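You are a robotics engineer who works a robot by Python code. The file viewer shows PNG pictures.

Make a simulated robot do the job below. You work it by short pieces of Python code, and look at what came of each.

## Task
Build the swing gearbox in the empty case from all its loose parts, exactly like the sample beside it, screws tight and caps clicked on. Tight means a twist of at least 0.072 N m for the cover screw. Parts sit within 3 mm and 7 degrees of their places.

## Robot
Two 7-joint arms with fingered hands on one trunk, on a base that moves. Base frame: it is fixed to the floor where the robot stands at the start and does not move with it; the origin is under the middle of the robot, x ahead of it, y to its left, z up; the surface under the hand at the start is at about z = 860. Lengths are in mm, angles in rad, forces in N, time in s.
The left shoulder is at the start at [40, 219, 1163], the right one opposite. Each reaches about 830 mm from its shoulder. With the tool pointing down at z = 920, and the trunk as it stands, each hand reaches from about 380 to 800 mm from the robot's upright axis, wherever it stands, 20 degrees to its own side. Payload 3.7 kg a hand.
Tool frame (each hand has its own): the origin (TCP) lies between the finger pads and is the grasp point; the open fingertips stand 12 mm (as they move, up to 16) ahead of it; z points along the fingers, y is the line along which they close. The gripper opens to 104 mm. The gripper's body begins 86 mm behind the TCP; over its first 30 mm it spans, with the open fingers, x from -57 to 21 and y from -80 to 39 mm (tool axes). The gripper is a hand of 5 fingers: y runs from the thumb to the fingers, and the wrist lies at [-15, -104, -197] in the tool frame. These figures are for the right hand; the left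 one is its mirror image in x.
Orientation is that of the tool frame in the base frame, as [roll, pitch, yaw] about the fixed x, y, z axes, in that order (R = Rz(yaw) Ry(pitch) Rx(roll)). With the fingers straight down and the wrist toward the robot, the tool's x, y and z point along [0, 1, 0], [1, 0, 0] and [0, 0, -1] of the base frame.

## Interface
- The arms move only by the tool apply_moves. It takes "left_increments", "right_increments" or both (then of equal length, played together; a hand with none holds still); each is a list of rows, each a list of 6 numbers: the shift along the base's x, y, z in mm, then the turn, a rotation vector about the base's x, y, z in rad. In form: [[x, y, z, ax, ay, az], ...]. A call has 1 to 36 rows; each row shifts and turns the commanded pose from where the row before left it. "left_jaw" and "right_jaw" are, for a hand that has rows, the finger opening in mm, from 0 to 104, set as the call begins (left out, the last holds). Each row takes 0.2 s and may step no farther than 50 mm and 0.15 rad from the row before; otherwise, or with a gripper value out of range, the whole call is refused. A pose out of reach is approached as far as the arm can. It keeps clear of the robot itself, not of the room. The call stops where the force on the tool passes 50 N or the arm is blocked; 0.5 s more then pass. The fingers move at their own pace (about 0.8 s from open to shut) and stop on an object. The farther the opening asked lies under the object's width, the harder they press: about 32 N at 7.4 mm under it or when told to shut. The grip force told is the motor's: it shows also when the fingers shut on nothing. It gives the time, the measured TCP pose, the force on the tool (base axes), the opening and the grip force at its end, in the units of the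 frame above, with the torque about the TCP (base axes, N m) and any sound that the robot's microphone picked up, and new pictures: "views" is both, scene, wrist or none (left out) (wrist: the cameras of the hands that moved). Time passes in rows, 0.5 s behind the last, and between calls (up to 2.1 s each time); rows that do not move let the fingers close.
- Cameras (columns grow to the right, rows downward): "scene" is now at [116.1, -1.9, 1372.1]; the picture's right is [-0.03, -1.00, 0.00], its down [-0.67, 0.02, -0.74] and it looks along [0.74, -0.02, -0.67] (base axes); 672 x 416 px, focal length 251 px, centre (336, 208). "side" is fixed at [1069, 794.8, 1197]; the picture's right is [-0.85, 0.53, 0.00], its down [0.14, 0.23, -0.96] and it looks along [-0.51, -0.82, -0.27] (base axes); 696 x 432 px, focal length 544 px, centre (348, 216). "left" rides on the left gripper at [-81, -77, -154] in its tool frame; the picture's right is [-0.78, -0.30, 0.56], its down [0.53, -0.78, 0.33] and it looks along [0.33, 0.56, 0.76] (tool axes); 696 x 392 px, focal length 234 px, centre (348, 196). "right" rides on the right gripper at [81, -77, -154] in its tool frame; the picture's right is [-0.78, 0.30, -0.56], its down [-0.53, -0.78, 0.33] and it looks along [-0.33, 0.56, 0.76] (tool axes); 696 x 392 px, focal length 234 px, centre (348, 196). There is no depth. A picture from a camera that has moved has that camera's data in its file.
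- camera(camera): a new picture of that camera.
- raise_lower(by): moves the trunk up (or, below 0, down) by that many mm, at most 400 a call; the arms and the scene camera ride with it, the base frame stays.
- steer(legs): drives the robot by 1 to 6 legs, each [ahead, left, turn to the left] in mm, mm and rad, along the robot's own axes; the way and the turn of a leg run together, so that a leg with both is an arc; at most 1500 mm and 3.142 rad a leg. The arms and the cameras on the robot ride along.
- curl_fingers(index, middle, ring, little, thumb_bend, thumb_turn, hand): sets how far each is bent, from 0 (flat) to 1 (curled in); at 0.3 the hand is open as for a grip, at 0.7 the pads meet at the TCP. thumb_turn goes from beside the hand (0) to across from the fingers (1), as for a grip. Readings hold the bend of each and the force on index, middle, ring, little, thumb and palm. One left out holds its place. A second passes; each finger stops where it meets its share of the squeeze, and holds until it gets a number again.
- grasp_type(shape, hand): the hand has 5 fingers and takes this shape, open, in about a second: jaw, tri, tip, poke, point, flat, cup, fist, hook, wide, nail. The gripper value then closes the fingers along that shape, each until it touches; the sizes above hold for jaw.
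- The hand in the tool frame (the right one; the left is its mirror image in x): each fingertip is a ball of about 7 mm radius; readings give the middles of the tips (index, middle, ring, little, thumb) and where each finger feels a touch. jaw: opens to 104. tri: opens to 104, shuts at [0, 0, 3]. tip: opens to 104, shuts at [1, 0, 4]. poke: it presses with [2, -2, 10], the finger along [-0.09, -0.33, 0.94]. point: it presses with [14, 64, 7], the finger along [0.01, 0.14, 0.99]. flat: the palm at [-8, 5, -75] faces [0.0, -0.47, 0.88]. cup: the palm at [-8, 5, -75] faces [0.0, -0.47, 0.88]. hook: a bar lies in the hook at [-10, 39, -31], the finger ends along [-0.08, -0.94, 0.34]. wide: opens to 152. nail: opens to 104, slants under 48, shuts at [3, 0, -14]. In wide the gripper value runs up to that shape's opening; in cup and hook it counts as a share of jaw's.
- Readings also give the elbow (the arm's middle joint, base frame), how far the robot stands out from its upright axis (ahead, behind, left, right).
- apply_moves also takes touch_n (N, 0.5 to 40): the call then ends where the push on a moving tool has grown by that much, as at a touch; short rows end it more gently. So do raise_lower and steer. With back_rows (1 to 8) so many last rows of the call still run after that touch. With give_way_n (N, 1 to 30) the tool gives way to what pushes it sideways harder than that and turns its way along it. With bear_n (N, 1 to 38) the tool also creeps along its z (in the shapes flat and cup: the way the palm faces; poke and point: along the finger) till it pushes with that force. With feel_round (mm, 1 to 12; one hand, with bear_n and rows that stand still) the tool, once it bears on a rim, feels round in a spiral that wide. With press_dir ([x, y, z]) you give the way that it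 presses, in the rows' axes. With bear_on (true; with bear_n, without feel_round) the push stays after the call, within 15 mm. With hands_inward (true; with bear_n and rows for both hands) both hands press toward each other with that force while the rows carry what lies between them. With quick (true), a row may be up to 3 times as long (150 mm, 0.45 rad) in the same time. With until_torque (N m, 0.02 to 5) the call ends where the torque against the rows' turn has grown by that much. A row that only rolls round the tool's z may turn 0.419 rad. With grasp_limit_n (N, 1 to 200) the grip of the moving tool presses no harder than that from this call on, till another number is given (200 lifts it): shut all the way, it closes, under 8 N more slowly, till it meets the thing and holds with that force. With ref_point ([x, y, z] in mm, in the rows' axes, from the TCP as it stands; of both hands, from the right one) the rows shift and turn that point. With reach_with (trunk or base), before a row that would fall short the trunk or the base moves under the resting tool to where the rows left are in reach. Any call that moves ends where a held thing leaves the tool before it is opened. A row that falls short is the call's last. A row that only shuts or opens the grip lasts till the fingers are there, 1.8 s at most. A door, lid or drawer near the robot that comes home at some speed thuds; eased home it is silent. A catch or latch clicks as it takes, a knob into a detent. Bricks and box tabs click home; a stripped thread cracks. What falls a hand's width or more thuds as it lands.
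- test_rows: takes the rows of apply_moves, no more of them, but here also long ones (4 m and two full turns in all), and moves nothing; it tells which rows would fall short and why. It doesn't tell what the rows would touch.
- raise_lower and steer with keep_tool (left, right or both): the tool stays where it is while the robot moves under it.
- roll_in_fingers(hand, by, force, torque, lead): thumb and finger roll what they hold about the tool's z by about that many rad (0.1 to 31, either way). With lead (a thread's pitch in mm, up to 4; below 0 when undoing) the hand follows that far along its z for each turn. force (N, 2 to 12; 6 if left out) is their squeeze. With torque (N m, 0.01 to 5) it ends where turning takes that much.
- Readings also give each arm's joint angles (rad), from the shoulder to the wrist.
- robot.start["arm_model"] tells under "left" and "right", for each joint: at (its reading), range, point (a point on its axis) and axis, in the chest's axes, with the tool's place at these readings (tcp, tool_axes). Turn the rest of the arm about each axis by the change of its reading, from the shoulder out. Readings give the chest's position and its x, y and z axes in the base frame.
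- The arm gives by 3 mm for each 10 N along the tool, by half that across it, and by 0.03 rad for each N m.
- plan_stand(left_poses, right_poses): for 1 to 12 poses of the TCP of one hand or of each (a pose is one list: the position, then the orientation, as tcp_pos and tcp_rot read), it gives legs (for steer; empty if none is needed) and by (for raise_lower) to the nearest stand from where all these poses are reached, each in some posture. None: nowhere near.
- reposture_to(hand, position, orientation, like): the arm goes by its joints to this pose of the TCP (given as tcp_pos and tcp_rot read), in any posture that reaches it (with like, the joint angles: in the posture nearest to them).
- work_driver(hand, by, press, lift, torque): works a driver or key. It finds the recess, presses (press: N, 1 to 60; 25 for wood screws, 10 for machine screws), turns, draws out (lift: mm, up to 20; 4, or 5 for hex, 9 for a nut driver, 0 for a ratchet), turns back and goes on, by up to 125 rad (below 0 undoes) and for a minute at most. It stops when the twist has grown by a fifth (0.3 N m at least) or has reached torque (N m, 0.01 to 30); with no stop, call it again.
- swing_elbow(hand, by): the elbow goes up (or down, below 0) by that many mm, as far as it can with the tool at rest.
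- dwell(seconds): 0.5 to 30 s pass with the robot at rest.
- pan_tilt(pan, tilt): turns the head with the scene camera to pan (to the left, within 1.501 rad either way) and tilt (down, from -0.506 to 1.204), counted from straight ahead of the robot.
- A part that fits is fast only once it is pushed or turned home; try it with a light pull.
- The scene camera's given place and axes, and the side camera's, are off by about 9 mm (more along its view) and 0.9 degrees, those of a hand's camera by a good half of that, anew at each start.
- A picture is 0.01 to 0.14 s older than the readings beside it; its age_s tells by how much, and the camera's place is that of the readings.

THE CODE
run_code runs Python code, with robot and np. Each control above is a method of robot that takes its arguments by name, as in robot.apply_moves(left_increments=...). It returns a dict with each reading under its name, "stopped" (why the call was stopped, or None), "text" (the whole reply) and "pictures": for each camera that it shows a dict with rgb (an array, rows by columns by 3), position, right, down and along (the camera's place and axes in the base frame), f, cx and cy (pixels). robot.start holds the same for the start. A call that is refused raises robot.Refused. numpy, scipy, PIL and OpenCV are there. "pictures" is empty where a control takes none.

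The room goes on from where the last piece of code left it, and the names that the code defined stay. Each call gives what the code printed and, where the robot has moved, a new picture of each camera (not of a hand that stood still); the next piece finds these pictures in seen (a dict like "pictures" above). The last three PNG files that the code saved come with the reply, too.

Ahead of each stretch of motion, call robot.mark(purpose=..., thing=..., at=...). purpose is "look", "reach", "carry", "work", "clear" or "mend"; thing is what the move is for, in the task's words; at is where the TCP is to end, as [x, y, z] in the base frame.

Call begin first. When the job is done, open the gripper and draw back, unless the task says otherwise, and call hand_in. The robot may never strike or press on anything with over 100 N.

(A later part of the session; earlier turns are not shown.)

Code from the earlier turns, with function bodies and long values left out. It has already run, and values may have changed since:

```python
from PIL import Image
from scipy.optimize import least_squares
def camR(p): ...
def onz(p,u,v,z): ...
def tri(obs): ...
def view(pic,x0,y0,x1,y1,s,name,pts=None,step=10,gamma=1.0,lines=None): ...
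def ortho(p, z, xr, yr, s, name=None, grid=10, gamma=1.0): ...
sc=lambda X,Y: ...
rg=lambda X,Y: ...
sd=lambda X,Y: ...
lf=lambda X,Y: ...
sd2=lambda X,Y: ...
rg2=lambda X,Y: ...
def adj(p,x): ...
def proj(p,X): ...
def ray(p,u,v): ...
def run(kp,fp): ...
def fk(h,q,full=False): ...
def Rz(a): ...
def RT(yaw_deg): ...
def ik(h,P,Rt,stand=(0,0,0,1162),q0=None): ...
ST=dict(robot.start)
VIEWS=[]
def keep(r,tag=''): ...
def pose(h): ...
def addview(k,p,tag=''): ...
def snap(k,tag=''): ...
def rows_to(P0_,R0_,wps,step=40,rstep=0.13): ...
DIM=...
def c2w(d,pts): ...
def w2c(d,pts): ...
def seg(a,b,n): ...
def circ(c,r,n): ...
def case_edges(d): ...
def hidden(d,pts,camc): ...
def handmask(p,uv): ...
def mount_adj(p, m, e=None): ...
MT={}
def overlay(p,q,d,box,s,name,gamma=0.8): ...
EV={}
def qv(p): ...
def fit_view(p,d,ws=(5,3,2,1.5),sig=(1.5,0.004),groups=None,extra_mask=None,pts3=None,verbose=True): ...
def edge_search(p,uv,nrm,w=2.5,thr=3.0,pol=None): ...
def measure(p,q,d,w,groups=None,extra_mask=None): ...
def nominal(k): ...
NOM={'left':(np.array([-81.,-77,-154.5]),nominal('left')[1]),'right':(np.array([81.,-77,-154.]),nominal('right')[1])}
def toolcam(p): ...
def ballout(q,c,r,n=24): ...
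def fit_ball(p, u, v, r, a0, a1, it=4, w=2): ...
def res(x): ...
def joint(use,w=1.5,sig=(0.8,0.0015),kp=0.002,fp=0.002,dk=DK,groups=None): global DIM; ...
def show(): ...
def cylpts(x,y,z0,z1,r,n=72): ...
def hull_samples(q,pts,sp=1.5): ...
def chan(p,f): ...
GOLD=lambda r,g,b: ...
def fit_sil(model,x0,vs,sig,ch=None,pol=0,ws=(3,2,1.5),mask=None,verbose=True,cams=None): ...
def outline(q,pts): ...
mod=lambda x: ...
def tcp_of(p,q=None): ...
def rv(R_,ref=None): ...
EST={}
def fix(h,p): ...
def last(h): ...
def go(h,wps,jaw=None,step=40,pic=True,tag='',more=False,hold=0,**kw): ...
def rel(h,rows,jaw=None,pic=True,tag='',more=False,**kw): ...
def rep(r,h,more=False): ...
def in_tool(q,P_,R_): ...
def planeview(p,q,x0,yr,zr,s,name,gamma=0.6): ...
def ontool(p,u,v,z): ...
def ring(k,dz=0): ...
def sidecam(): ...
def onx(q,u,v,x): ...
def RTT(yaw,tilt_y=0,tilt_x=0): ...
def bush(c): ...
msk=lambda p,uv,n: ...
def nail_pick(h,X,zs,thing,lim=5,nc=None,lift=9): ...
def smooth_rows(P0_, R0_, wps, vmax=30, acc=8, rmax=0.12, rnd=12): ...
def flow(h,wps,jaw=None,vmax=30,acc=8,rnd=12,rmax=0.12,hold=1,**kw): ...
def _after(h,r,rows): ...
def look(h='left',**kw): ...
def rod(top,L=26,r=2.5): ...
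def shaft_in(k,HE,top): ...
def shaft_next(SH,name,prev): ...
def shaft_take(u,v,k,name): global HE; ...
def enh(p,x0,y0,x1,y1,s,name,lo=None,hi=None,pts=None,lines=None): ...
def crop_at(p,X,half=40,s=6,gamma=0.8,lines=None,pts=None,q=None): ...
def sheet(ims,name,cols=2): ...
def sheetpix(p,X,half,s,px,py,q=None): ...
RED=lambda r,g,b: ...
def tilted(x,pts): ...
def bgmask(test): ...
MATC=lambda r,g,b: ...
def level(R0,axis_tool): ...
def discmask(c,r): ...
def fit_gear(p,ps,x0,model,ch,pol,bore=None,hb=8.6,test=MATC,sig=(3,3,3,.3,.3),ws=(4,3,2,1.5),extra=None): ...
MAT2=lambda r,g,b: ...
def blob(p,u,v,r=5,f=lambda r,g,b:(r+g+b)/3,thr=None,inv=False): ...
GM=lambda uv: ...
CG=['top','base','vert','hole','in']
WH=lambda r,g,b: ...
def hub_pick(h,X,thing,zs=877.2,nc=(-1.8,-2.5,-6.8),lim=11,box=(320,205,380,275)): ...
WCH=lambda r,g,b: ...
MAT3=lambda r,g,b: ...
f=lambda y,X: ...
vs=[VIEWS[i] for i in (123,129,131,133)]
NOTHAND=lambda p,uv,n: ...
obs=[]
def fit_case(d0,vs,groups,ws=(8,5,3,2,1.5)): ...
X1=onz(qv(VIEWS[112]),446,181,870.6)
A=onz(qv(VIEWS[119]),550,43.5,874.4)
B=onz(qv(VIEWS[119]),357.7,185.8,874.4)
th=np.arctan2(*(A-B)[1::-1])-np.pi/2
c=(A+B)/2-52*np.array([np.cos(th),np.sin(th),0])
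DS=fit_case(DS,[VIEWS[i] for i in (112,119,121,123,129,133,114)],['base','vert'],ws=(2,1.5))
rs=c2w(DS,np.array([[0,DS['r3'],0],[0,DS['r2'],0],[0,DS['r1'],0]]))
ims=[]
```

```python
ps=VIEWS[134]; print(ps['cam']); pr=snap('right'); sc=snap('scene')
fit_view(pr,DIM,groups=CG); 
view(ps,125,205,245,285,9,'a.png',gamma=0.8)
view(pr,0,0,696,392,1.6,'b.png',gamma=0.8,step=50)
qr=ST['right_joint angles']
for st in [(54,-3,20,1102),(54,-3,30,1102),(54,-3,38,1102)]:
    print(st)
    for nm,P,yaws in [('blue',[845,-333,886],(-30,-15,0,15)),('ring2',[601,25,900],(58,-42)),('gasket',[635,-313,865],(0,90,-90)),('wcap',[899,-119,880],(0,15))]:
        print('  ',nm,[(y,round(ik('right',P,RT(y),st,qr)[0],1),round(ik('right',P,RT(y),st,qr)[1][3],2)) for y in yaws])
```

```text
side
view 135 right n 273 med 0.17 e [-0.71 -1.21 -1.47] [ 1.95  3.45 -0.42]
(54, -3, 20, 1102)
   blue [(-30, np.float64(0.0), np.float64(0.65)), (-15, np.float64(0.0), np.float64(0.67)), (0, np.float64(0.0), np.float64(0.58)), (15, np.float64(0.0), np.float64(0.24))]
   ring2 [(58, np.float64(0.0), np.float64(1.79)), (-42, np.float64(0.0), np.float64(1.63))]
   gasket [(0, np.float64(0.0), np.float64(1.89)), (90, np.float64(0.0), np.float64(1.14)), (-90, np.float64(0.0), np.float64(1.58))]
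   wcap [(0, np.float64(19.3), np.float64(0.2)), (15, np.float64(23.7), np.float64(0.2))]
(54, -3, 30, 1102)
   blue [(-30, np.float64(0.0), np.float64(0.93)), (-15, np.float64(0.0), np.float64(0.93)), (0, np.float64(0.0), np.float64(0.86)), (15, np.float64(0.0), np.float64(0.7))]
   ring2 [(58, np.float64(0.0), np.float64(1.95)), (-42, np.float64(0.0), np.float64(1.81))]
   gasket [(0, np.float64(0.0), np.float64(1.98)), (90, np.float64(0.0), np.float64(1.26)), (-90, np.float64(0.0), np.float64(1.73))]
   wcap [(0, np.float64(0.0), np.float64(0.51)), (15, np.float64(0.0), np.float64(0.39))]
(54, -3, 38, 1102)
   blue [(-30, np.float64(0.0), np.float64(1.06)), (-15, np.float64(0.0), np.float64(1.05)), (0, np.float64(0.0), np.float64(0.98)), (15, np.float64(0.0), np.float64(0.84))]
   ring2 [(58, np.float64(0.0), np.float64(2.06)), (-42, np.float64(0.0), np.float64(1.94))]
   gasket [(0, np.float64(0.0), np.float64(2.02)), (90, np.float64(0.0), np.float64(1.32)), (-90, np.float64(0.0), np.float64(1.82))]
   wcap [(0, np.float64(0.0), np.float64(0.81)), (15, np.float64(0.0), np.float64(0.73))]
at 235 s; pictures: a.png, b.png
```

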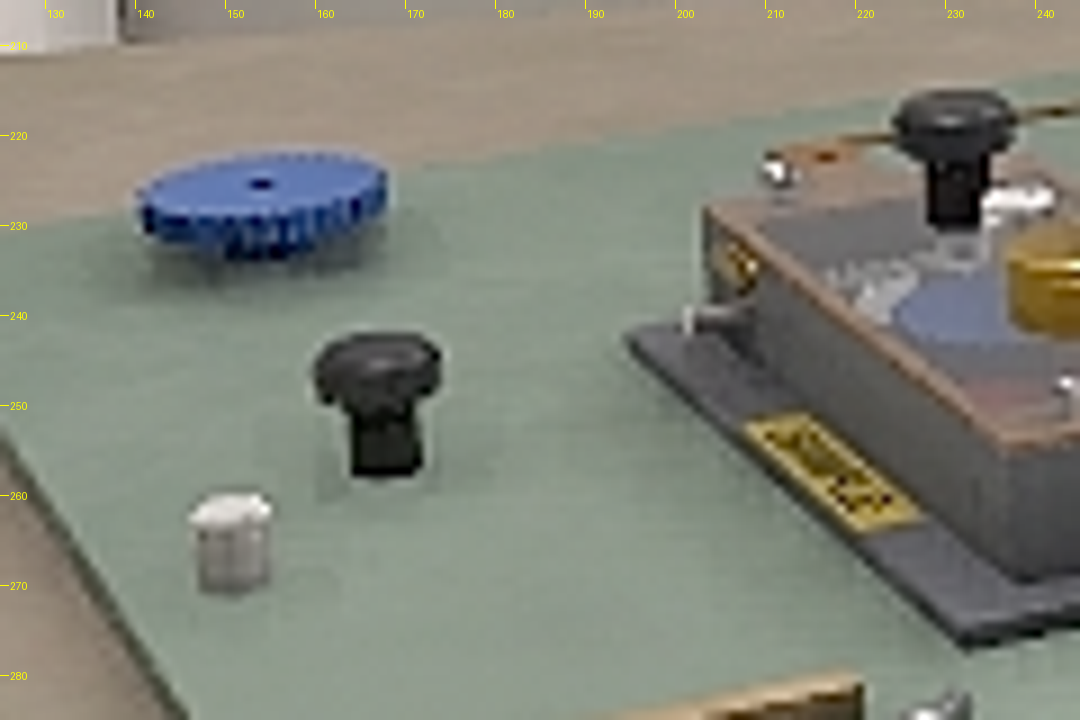

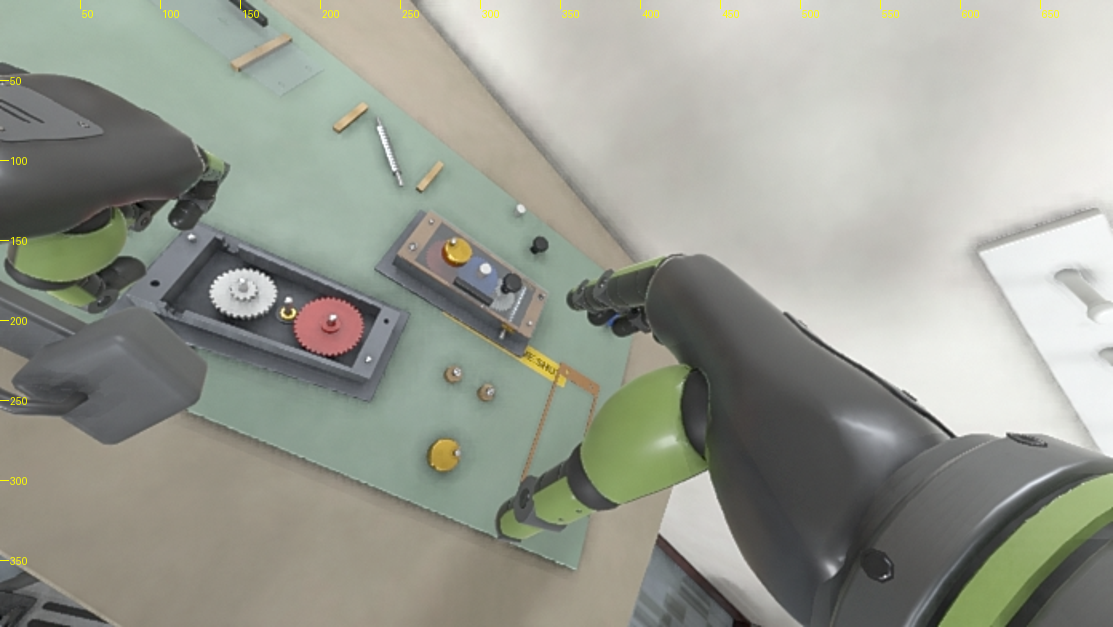

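```python
BG=onz(sidecam(),154,225.4,885.9); print(BG)
robot.mark(purpose='reach',thing='blue gear',at=[845,-333,886])
r=robot.steer(legs=[[0,0,0.49]],keep_tool='right'); keep(r,'stand B'); print(r['text'][:1500])
r=robot.grasp_type(shape='tip',hand='right'); keep(r); print(ST['right_fingertips'],ST['right_tcp_pos'],ST['left_tcp_pos'],ST['chest position'],ST['chest axes'])
EST['left']=pose('left'); EST['right']=pose('right')
```

```text
[ 843.04 -324.93  885.9 ]
clock: 239.3
left_tcp_pos: [470.4, 319.2, 973.2]
left_tcp_rot: [-3.141, -0.002, 2.141]
left_contact_force: [0.0, -0.9, -0.2]
left_moment: [0.0, -0.01, -0.03]
left_finger_gap: 28.1
left_grasp_force: 0.1
left_shape: nail
left_bend: [0.71, 0.93, 0.95, 0.96, 0.5, 1.0]
left_finger forces: [0.2, 0.0, 0.0, 0.0, 0.1, 0.0]
left_fingertips: [[-2.0, 21.0, -14.1], [8.8, -4.0, -47.5], [25.0, -6.9, -55.4], [36.2, -8.3, -62.4], [-2.7, -21.0, -15.3]]
left_joint angles: [1.293, 0.442, -0.995, 1.861, 0.768, -1.868, 1.127]
left_elbow: [180.7, 453.1, 1033.6]
right_tcp_pos: [555.9, -138.9, 1133.0]
right_tcp_rot: [-3.141, 0.002, 1.566]
right_contact_force: [0.0, -0.7, 0.2]
right_moment: [0.01, -0.01, -0.01]
right_finger_gap: 103.6
right_grasp_force: 0.0
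right_shape: jaw
right_bend: [0.3, 0.3, 0.3, 0.3, 0.3, 0.97]
right_finger forces: [0.0, 0.1, 0.0, 0.0, 0.1, 0.1]
right_fingertips: [[6.2, 57.2, 3.0], [-10.6, 59.1, 4.1], [-28.3, 59.2, -1.0], [-42.9, 56.8, -18.9], [-0.4, -59.1, 2.1]]
right_joint angles: [1.955, 1.246, -1.138, 2.07, 1.41, -2.014, 1.143]
right_elbow: [421.7, -385.8, 1157.1]
trunk travel left (down, up): [-342.0, 129.0]
robot x, y, heading: [49.1, 4.9, 0.483]
stands out: [582.0, 378.0, 411.0, 587.0]
chest position: [55.7, -1.1, 1104.3]
chest axes: [[0.8862, 0.4633, -0.0016], [-0.4633, 0.8862, 0.0012], [0.0019, -0.0003, 1.0]]
head pan, tilt: [-0.031, 0.733]
[[0.4, 57.4, 2.9], [-9.5, -2.7, -43.4], [-25.2, -7.7, -50.8], [-37.2, -8.5, -56.0], [-0.4, -59.1, 2.1]] [555.9, -139.0, 1132.9] [470.6, 318.8, 973.4] [55.7, -1.1, 1104.4] [[0.8864, 0.4629, -0.0015], [-0.4629, 0.8864, 0.0012], [0.0019, -0.0003, 1.0]]
at 240 s; pictures: scene, right, left, side
```

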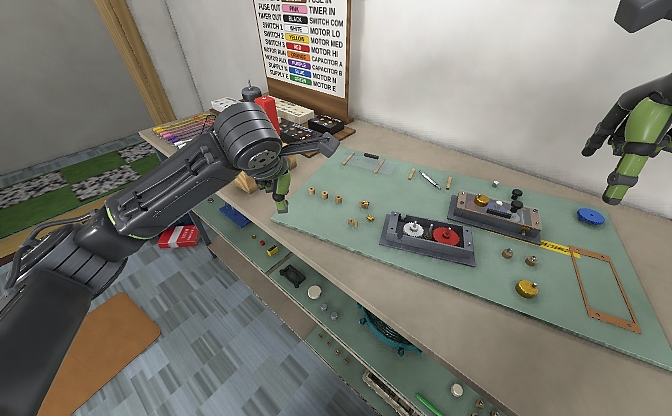

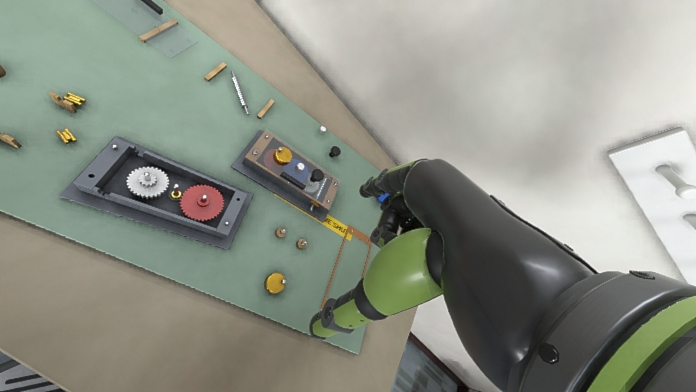

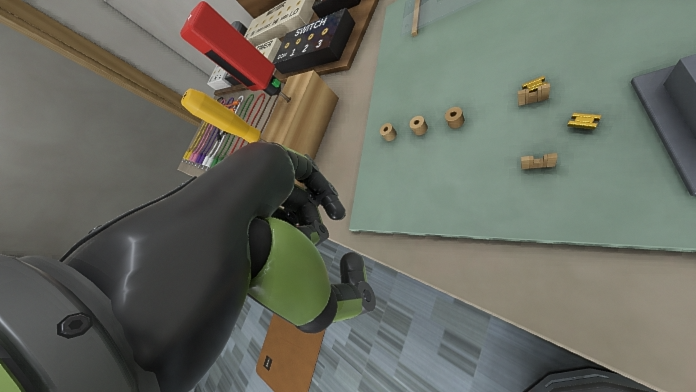

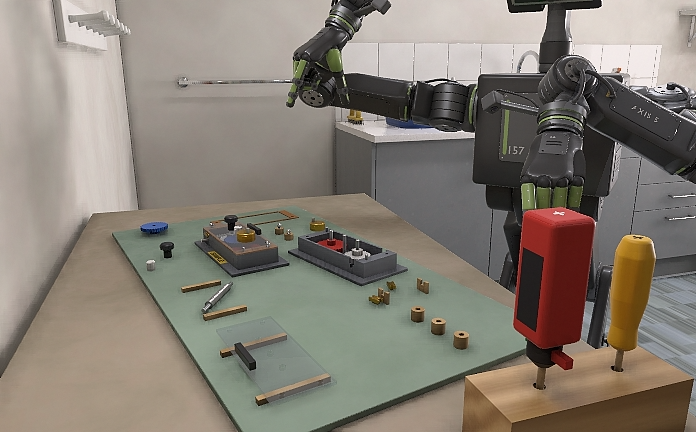

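```python
pr2=snap('right'); fit_view(pr2,DIM,groups=CG,sig=(3,0.006)); print(tcp_of(pr2)[0],pose('right')[0]); fit_view(pr,DIM,groups=CG,sig=(3,0.006)); print(tcp_of(pr)[0],pr['tcp'])
pl2=snap('left'); sc2=snap('scene'); print(MT.keys())
tc=toolcam(pr2); tips=pr2['tips']
L=[ballout(tc,tips[0],7.5,60),ballout(tc,tips[4],7.5,60)]
view(pr2,345,165,405,215,14,'a.png',gamma=0.6,lines=L,step=5); view(pr2,295,295,355,345,14,'b.png',gamma=0.6,lines=L,step=5)
print(NOM)
```

```text
view 138 right n 285 med 0.15 e [ 0.16 -2.07  0.14] [ 4.29  1.77 -0.72]
[ 556.29 -141.74 1131.4 ] [ 555.9 -139.  1132.9]
view 135 right n 275 med 0.17 e [-1.17 -2.49 -2.06] [4.92 1.91 0.53]
[ 556.98 -137.57 1131.04] [ 557.7 -135.  1131.8]
dict_keys(['scene', 'side', 'left', 'right'])
{'left': (array([ -81. ,  -77. , -154.5]), array([[-0.78, -0.3 ,  0.56],
       [ 0.54, -0.78,  0.33],
       [ 0.33,  0.56,  0.76]])), 'right': (array([  81.,  -77., -154.]), array([[-0.78,  0.3 , -0.56],
       [-0.54, -0.78,  0.33],
       [-0.33,  0.56,  0.76]]))}
at 243 s; pictures: a.png, b.png
```

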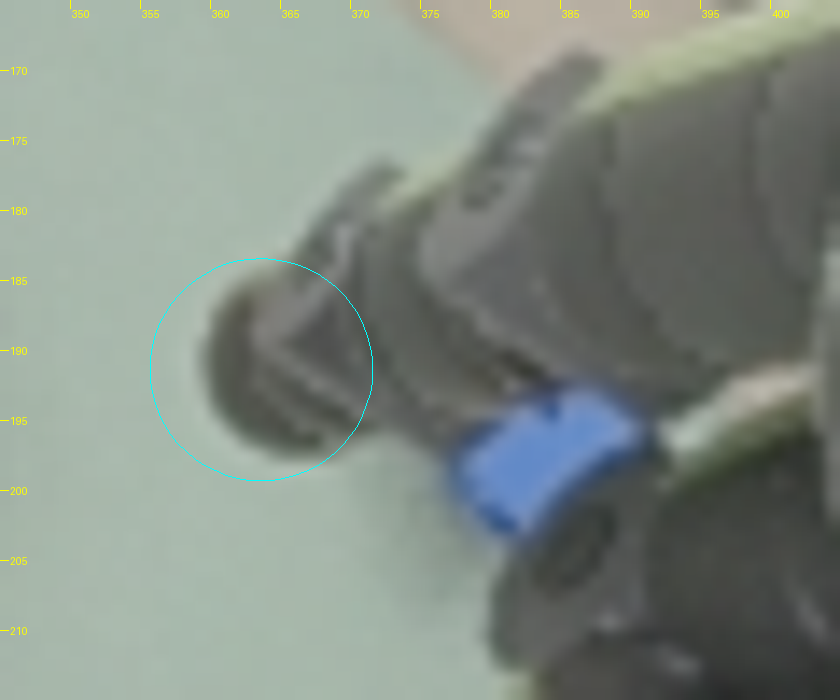

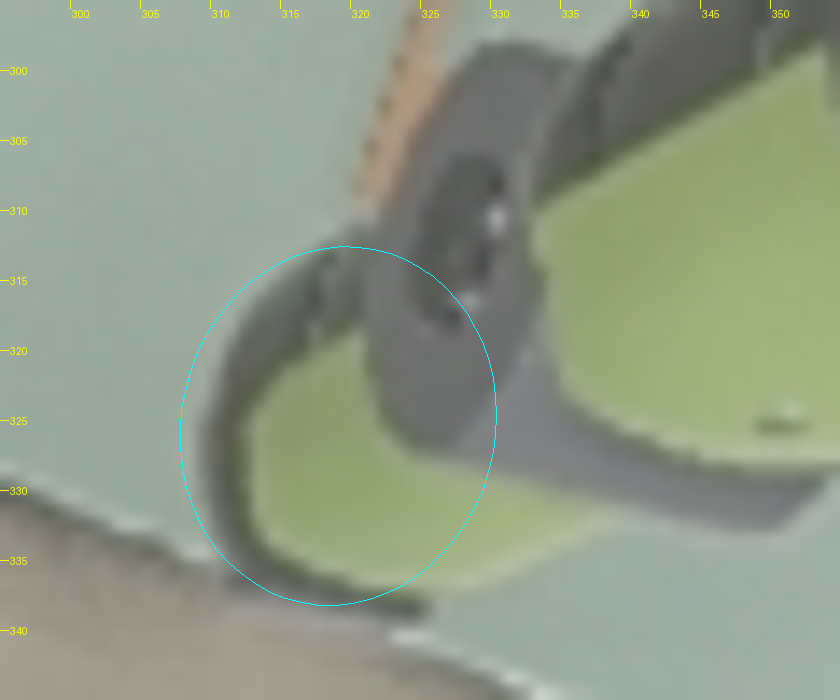

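```python
fit_view(sc2,DIM,groups=CG,sig=(4,0.01),ws=(6,4,3,2,1.5)); fit_view(sc,DIM,groups=CG,sig=(4,0.01),ws=(6,4,3,2,1.5))
BLU=lambda r,g,b:b-r
bdisc=cylpts(0,0,-6.7,0,26.2)
xb=fit_sil(lambda x:np.vstack([bdisc+[x[0],x[1],x[2]],cylpts(x[0],x[1],x[2]-15.4,x[2]-6.7,9.5)]),[845,-330,885.9],[ps,sc2,sc],[6,6,0.7],ch=BLU,pol=-1,cams=[sidecam(),qv(sc2),qv(sc)],ws=(5,3,2,1.5))
sheet([crop_at(v,xb,25,10,q=q,lines=[outline(q,bdisc+xb)]) for v,q in ((ps,sidecam()),(sc2,qv(sc2)),(sc,qv(sc)),(pr2,qv(pr2)))],'a.png')
```

```text
view 140 scene n 261 med 0.28 e [-0.31  4.61 -4.74] [  3.06 -11.58   0.77]
view 136 scene n 263 med 0.22 e [-2.67 -0.35 -5.18] [  1.36 -16.83   7.22]
[ 843.6  -327.06  886.26] n 125 med px 0.37
at 243 s; pictures: _t.png, a.png
```

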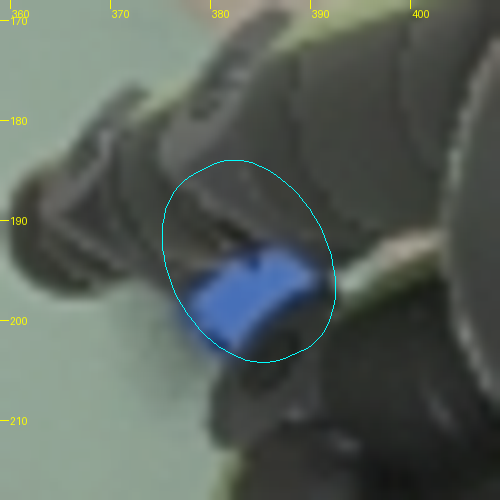

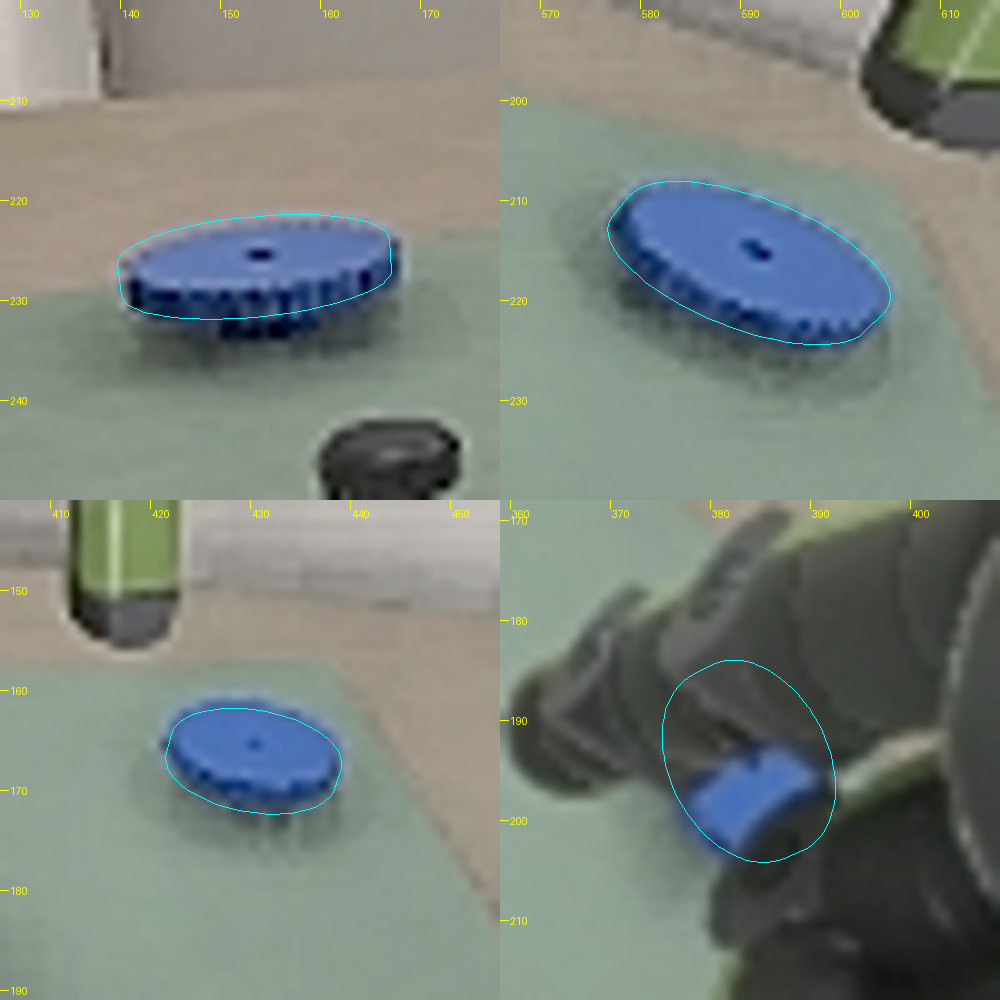

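```python
BG=np.array([843.5,-326.8,885.9]); Rg=RT(-8); tg=np.r_[BG[:2],883+3.4]
EST['right']=tcp_of(pr2)
robot.mark(purpose='reach',thing='blue gear',at=tg.round().tolist())
r=flow('right',[(tg+[-25,15,75],Rg),(tg+[0,0,24],None)],jaw=68,vmax=45,acc=10,rnd=25,hold=2,tag='over blue')
p=last('right'); q=qv(p); tc=toolcam(p); tips=p['tips']; print(tips)
view(p,280,180,400,310,8,'a.png',gamma=0.7,lines=[ballout(tc,tips[0],7.5,60),ballout(tc,tips[4],7.5,60),outline(q,bdisc+BG)])
ps=snap('side'); P_,R_=pose('right'); view(ps,120,170,200,245,12,'c.png',gamma=0.8,lines=[ballout(sidecam(),P_+R_@tips[k],7.5,60) for k in (0,4)])
```

```text
rows 15
right t 246.9 stop None tcp [ 844.1 -325.1  914.7] rot [-0.19 -0.31 -7.72] F [-0.4, -0.1, 0.9] M [-0.01, -0.01, 0.02] gap 65.5 grip 0.1 ff [0.0, 0.0, 0.0, 0.0, 0.0, 0.0] tips [-0.3, 40.5, 4.1] [-0.5, -41.9, 3.2]
  extra {'left_mean force': [-0.02, 0.04, 0.07], 'right_mean force': [0.13, 0.1, 0.14]}
   est [ 843.79 -325.35  914.25] [-0.21 -0.31 -7.73] cmd [ 843.5 -326.8  910.4]
[[ -0.3  40.5   4.1]
 [ -9.3  -3.9 -46.3]
 [-24.7  -7.1 -55.5]
 [-35.5  -8.6 -62.6]
 [ -0.5 -41.9   3.2]]
at 247 s; pictures: scene, right, side, a.png, c.png
```

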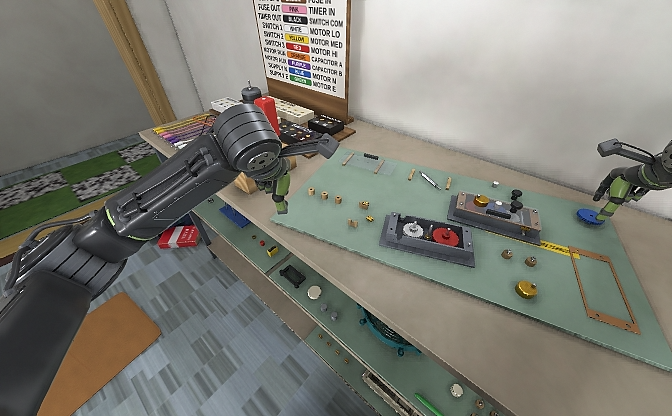

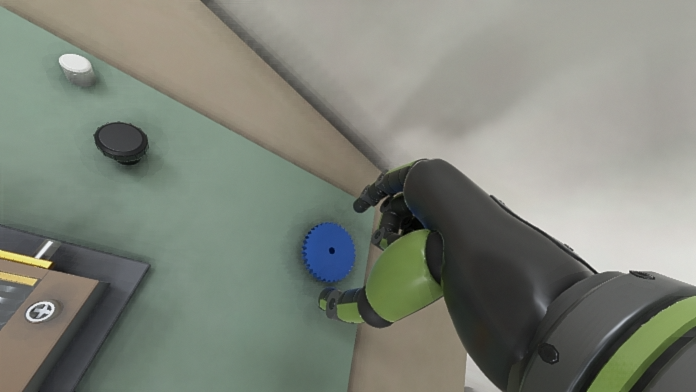

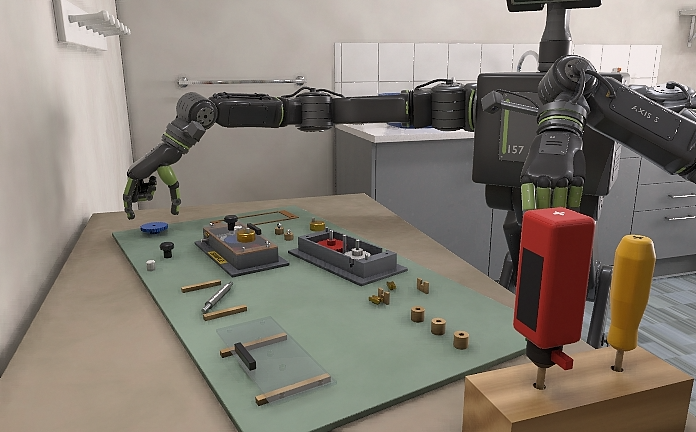

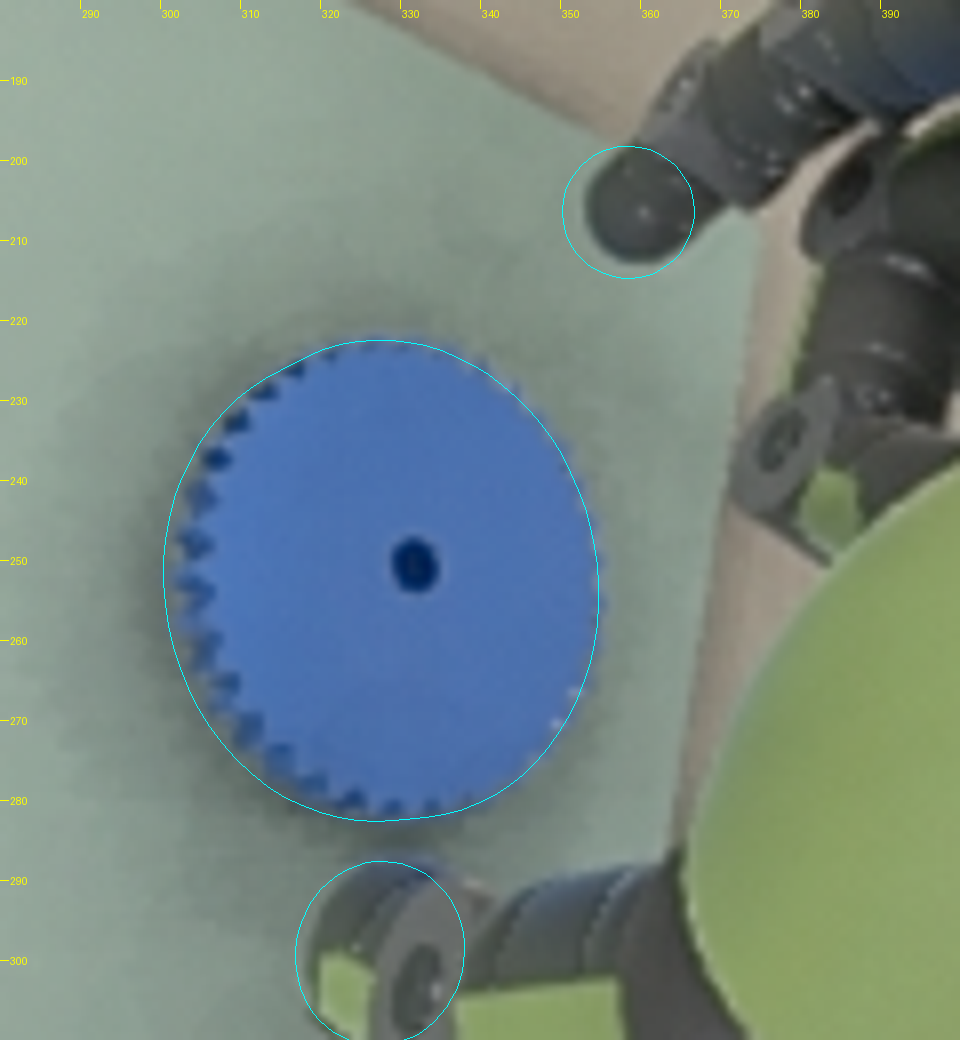

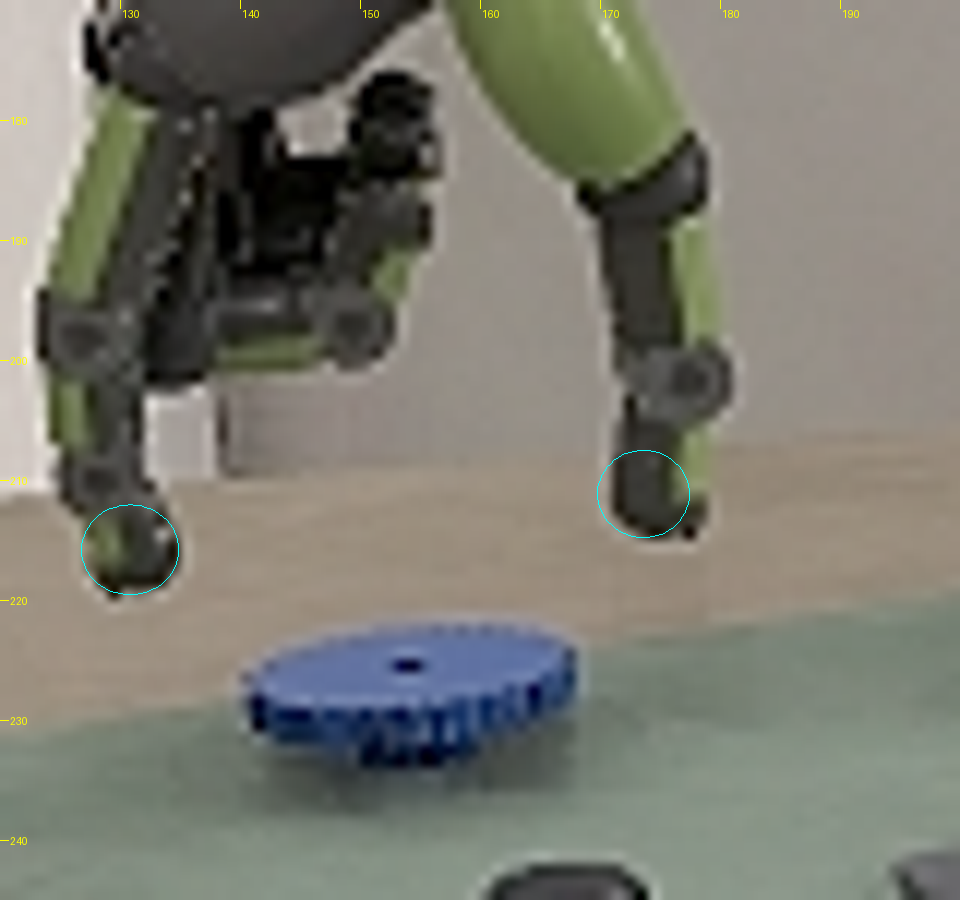

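```python
PB=last('right')
for i in (106,124,114):
    pl=VIEWS[i]; tcl=toolcam(pl); u,v=proj(tcl,pl['tips'][0])[0]; f_,sd,n=fit_ball(pl,u,v,9,-40,150); D=np.linalg.norm(pl['tips'][0]-tcl['position']); print(i,(u,v),f_,sd,'r mm',f_[2]/234*D)
f_,sd,n=fit_ball(PB,360,206,6.8,70,260); print(f_,sd,n); BALLS=[(PB['id'],0,f_)]
f2,sd,n=fit_ball(pr2,366,191,6.5,70,230); print(f2,sd,n); BALLS.append((pr2['id'],0,f2))
fit_view(PB,DS,groups=['base','vert'],sig=(1.5,0.004)); overlay(PB,qv(PB),DS,(0,200,200,392),4,'a.png')
```

```text
106 (np.float64(336.5858954082751), np.float64(214.3249728482127)) [337.42 212.72   8.62] 0.39507815292342635 r mm 6.512763032243658
124 (np.float64(335.5078994831847), np.float64(211.94701285457666)) [335.67 210.25   8.81] 0.19255579096296138 r mm 6.670170976340146
114 (np.float64(337.03818206736867), np.float64(213.0887199836567)) [336.69 212.16   8.84] 0.5020644550564932 r mm 6.685268502634266
[360.32 205.84   7.21] 0.1537633871716711 47
[366.73 190.76   7.11] 0.07982152679781776 40
view 141 right n 25 med 0.24 e [-0.86 -0.97  3.36] [-0.05 -3.38 -7.59]
at 247 s; pictures: a.png
```

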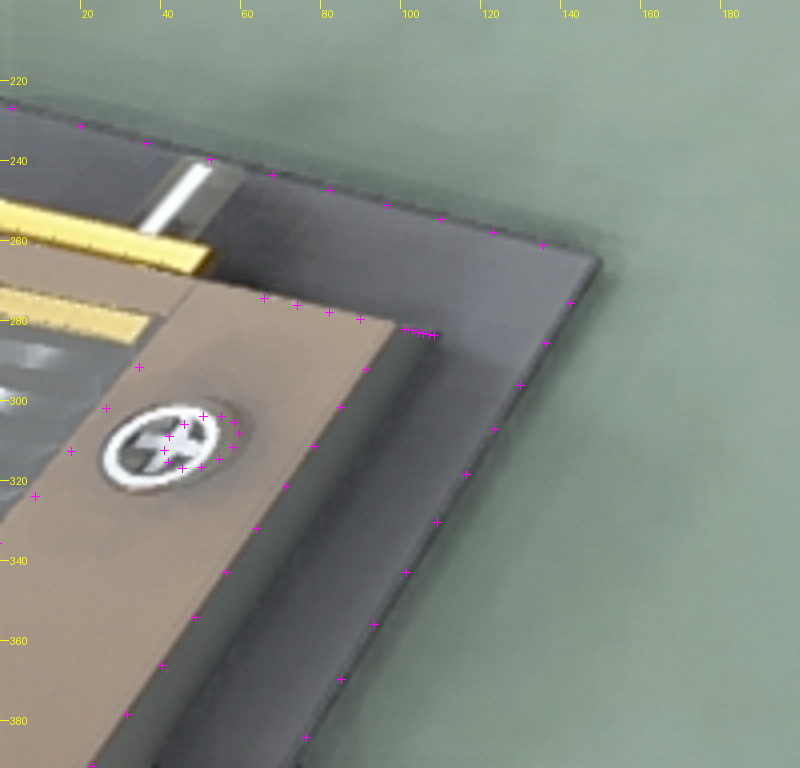

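```python
RUSE=[(3,DIM,None),(6,DIM,None),(135,DIM,CG),(138,DIM,CG),(PB['id'],DS,['base','vert'])]
def cal_right(w=1.5,sig=(0.8,0.0015)):
    M=[measure(VIEWS[i],qv(VIEWS[i]),d,w,g,VIEWS[i].get('mask')) for i,d,g in RUSE]; PT=[c2w(d,case_edges(d)[0]) for i,d,g in RUSE]
    v0=np.r_[MT['right'],np.concatenate([EV.get(i,np.zeros(6)) for i,d,g in RUSE])]
    def res(v):
        m=v[:8]; es=v[8:].reshape(-1,6); R_=[m[:3]/[3,3,6],m[3:6]/0.006,[m[6]/0.002,m[7]/0.002]]
        for (i,d,g),(I,uv,nr),e,pts in zip(RUSE,M,es,PT):
            q=mount_adj(VIEWS[i],m,e); r=((proj(q,pts[I])-uv)*nr).sum(1)/0.5; R_.append(np.sign(r)*np.sqrt(2*np.log1p(r**2/2))*0.6); R_.append(np.r_[e[:3]/sig[0],e[3:]/sig[1]])
        for i,k,f in BALLS:
            q=dict(VIEWS[i]); t,Rm=NOM['right']; q['position']=t; q['right'],q['down'],q['along']=Rm; q=mount_adj(q,m); T=VIEWS[i]['tips'][k]
            R_.append((proj(q,T)[0]+[-0.3,-1.0]-f[:2])/0.9); R_.append([(np.linalg.norm(T-q['position'])-6.6*234/f[2])/5])
        return np.concatenate(R_)
    o=least_squares(res,v0,x_scale=np.r_[[1,1,1,.003,.003,.003,.002,.002],np.tile([1,1,1,.003,.003,.003],len(RUSE))],max_nfev=30)
    MT['right']=o.x[:8]
    for (i,d,g),e in zip(RUSE,o.x[8:].reshape(-1,6)): EV[i]=e; print(i,e[:3],e[3:]*1000)
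    print(o.x[:3],o.x[3:]*0+0 if False else o.x[3:8]*1000,o.fun[-3*len(BALLS):])
cal_right(2.5); cal_right()
p=PB; fix('right',p); q=qv(p)
xb2=fit_sil(lambda x:cylpts(0,0,-6.7,0,x[3])+x[:3],[843.5,-327,885.9,26.3],[p],[6,6,0.5,1],ch=BLU,pol=-1)
X=onz(q,331.7,250.6,885.9); P_,R_=EST['right']; print(X,R_.T@(X-P_))
```

```text
3 [-0.14  0.34  0.78] [ 0.57 -0.19  0.65]
6 [ 0.54 -0.75  0.03] [-0.95 -0.66 -0.59]
135 [-1.16 -0.61 -0.53] [-0.85  1.54 -0.11]
138 [-0.25 -0.66  0.91] [-0.29 -0.18 -0.44]
141 [ 0.8  -0.92  0.24] [-0.57 -0.72 -0.63]
[-0.56 -4.49 -0.24] [ 0.72  1.11  3.54 -1.85 -0.54] [-1.05 -0.83 -0.15 -2.55 -0.81  0.93]
3 [0.02 0.29 0.95] [ 0.59 -0.55  0.53]
6 [ 0.67 -0.75  0.05] [-0.97 -0.64 -0.41]
135 [-1.01 -0.63 -0.58] [-0.75  1.67 -0.14]
138 [-0.11 -0.63  0.79] [-0.28 -0.1  -0.58]
141 [ 0.38 -0.78  0.2 ] [-0.48 -0.42 -0.51]
[ 0.01 -5.07  0.66] [ 3.21  3.62  3.06 -2.48 -0.17] [-1.03 -0.72 -0.33 -2.49 -0.8   0.74]
fix right [ 843.88 -326.48  914.07] [-0.25 -0.33 -7.77]
[ 844.07 -327.76  885.8    25.53] n 122 med px 0.28
[ 844.21 -327.39  885.9 ] [-0.74  0.29 28.18]
at 247 s; pictures: none, as the robot has not moved
```

```python
d=np.r_[X[:2],883.2]-R_@np.array([-0.8,-0.7,3.7])-P_; print(d)
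r=rel('right',[[d[0],d[1],-8],[0,0,-11],[0,0,d[2]+19+2.5],[0,0,-2.5],[0,0,0]],jaw=62,tag='at blue')
ims=[]
def addim(h,box=(295,195,385,305),s=6): view(last(h),*box,s,'_t.png',gamma=0.7); ims.append(Image.open('_t.png').copy())
addim('right'); view(snap('side'),120,190,200,250,12,'c.png',gamma=0.8)
p=last('right'); print(ontool(p,*blob(p,*proj(qv(p),X)[0],5,inv=True,thr=0.6),EST['right'][0][2]-885.9))
sheet(ims,'a.png',3)
```

```text
[  1.11  -0.19 -27.17]
right t 248.1 stop None tcp [ 844.4 -325.5  885.5] rot [-0.19 -0.31 -7.72] F [-0.2, -1.4, 0.7] M [-0.02, 0.01, 0.01] gap 60.0 grip 0.1 ff [0.0, 0.1, 0.0, 0.1, 0.0, 0.1] tips [-0.5, 38.7, 4.1] [-0.5, -38.9, 2.7]
   est [ 844.42 -326.16  886.38] [-0.23 -0.32 -7.75] cmd [ 844.99 -326.67  886.9 ]
[-0.91  0.13  0.48]
at 248 s; pictures: scene, right, side, _t.png, c.png, a.png
```

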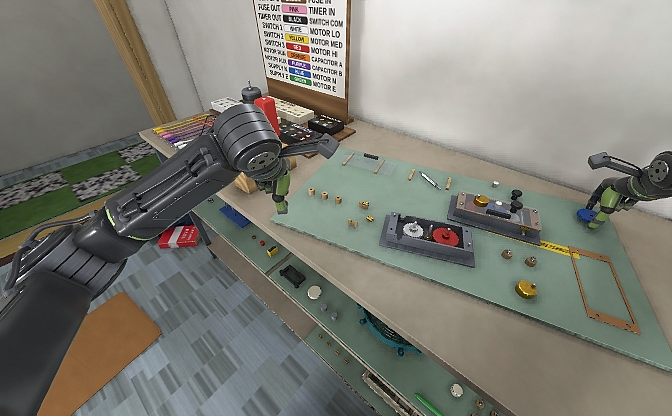

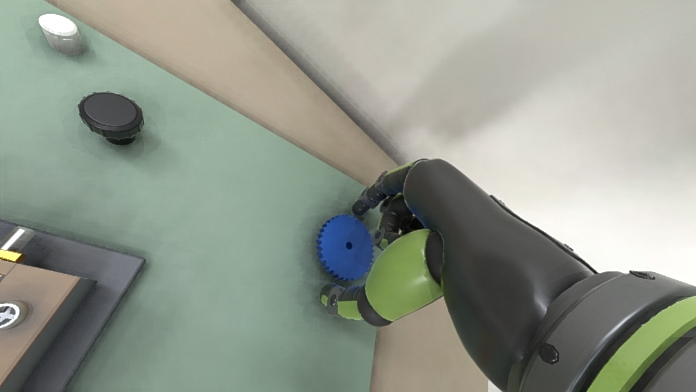

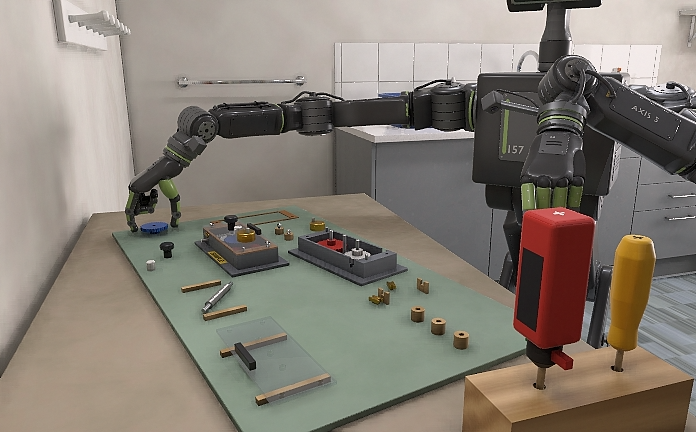

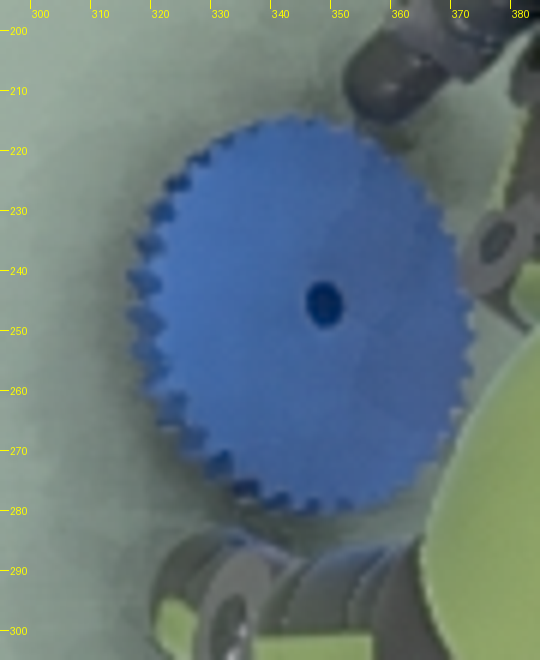

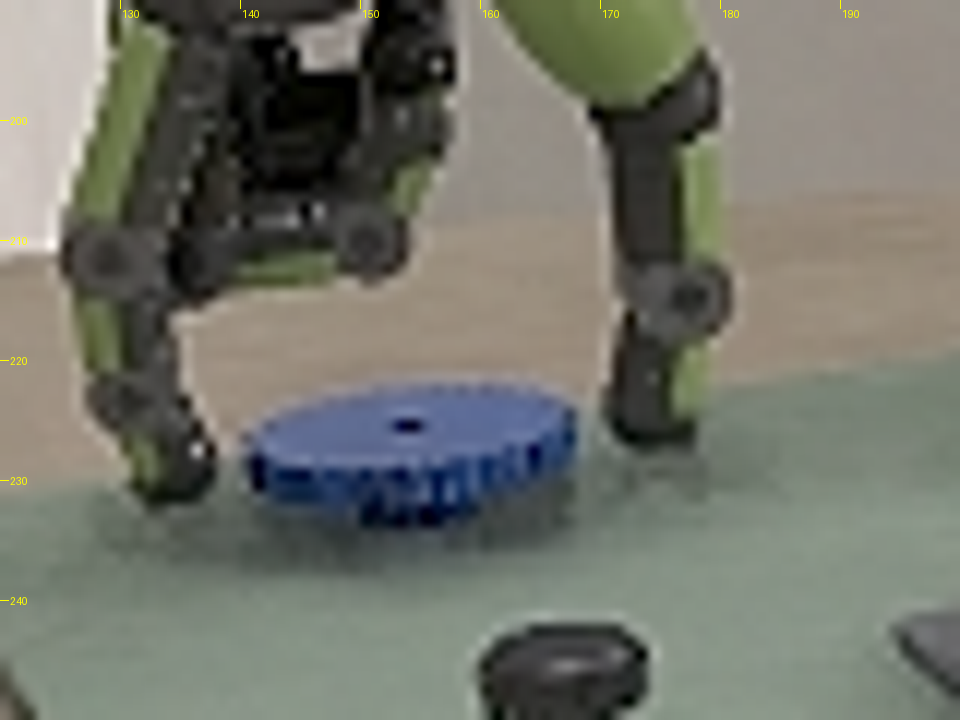

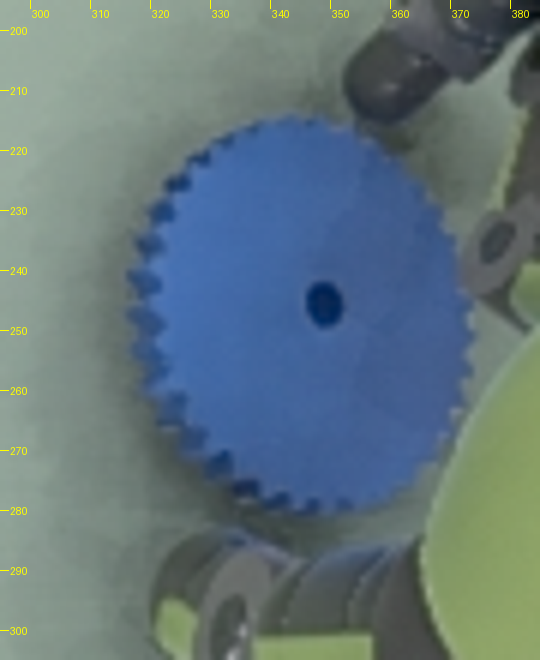

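```python
ps=VIEWS[-1]; P_,R_=pose('right'); tips=np.array(ST['right_fingertips']); q=sidecam()
view(ps,122,210,187,240,16,'c.png',gamma=0.8,step=5,lines=[ballout(q,P_+R_@tips[k],6.8,60) for k in (0,4)]+[outline(q,cylpts(0,0,-6.7,0,25.8)+X)],pts=proj(q,[X]))
print(P_+R_@tips[0],P_+R_@tips[4])
```

```text
[ 882.7  -331.21  881.62] [ 805.8  -320.78  882.58]
at 248 s; pictures: c.png
```

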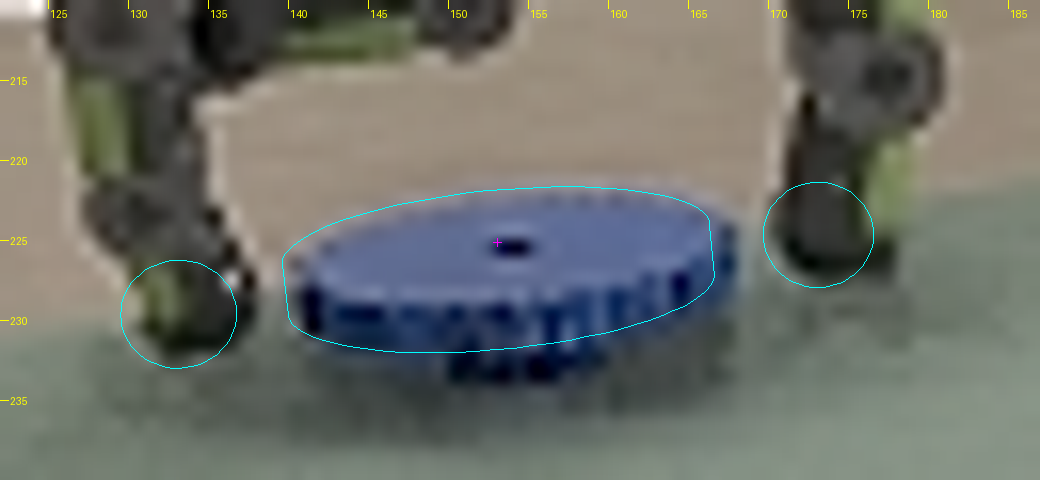

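```python
r=rel('right',[[0,0,-1.7]]+[[0,0,0]]*5,jaw=0,grasp_limit_n=8,tag='blue shut'); addim('right')
robot.mark(purpose='carry',thing='blue gear',at=[601,25,904])
r=rel('right',[[0,0,2],[0,0,5],[0,0,7],[0,0,4]],tag='blue lift'); addim('right')
sheet(ims,'a.png',3); view(snap('side'),120,190,200,250,12,'c.png',gamma=0.8)
```

```text
right t 249.8 stop None tcp [ 843.7 -323.9  883.6] rot [-0.19 -0.31 -7.72] F [-0.9, -0.8, 0.1] M [-0.01, -0.03, -0.02] gap 45.1 grip 7.5 ff [7.7, 0.0, 0.1, 0.0, 7.7, 0.1] tips [-0.5, 29.1, 3.4] [0.0, -31.2, 2.8]
  extra {'left_mean force': [0.31, -0.04, -0.29], 'right_mean force': [-0.34, 0.03, -0.02], 'right_touch': [[1.0, 23.6, 3.7], None, None, None, [-1.3, -26.5, 2.7]]}
   est [ 843.78 -325.03  884.33] [-0.2  -0.31 -7.74] cmd [ 844.42 -326.16  884.68]
right t 251.0 stop None tcp [ 842.9 -323.7  903.4] rot [-0.19 -0.31 -7.72] F [-0.9, 0.1, 0.7] M [0.04, -0.02, 0.01] gap 45.1 grip 7.8 ff [7.8, 0.0, 0.1, 0.0, 7.7, 0.0] tips [-0.5, 29.1, 3.4] [0.0, -31.2, 2.8]
  extra {'right_touch': [[1.8, 24.5, 3.8], None, None, None, [-0.7, -26.0, 3.5]]}
   est [ 843.36 -324.26  902.89] [-0.23 -0.3  -7.75] cmd [ 843.78 -325.03  902.33]
at 251 s; pictures: scene, right, side, _t.png, a.png, c.png
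```

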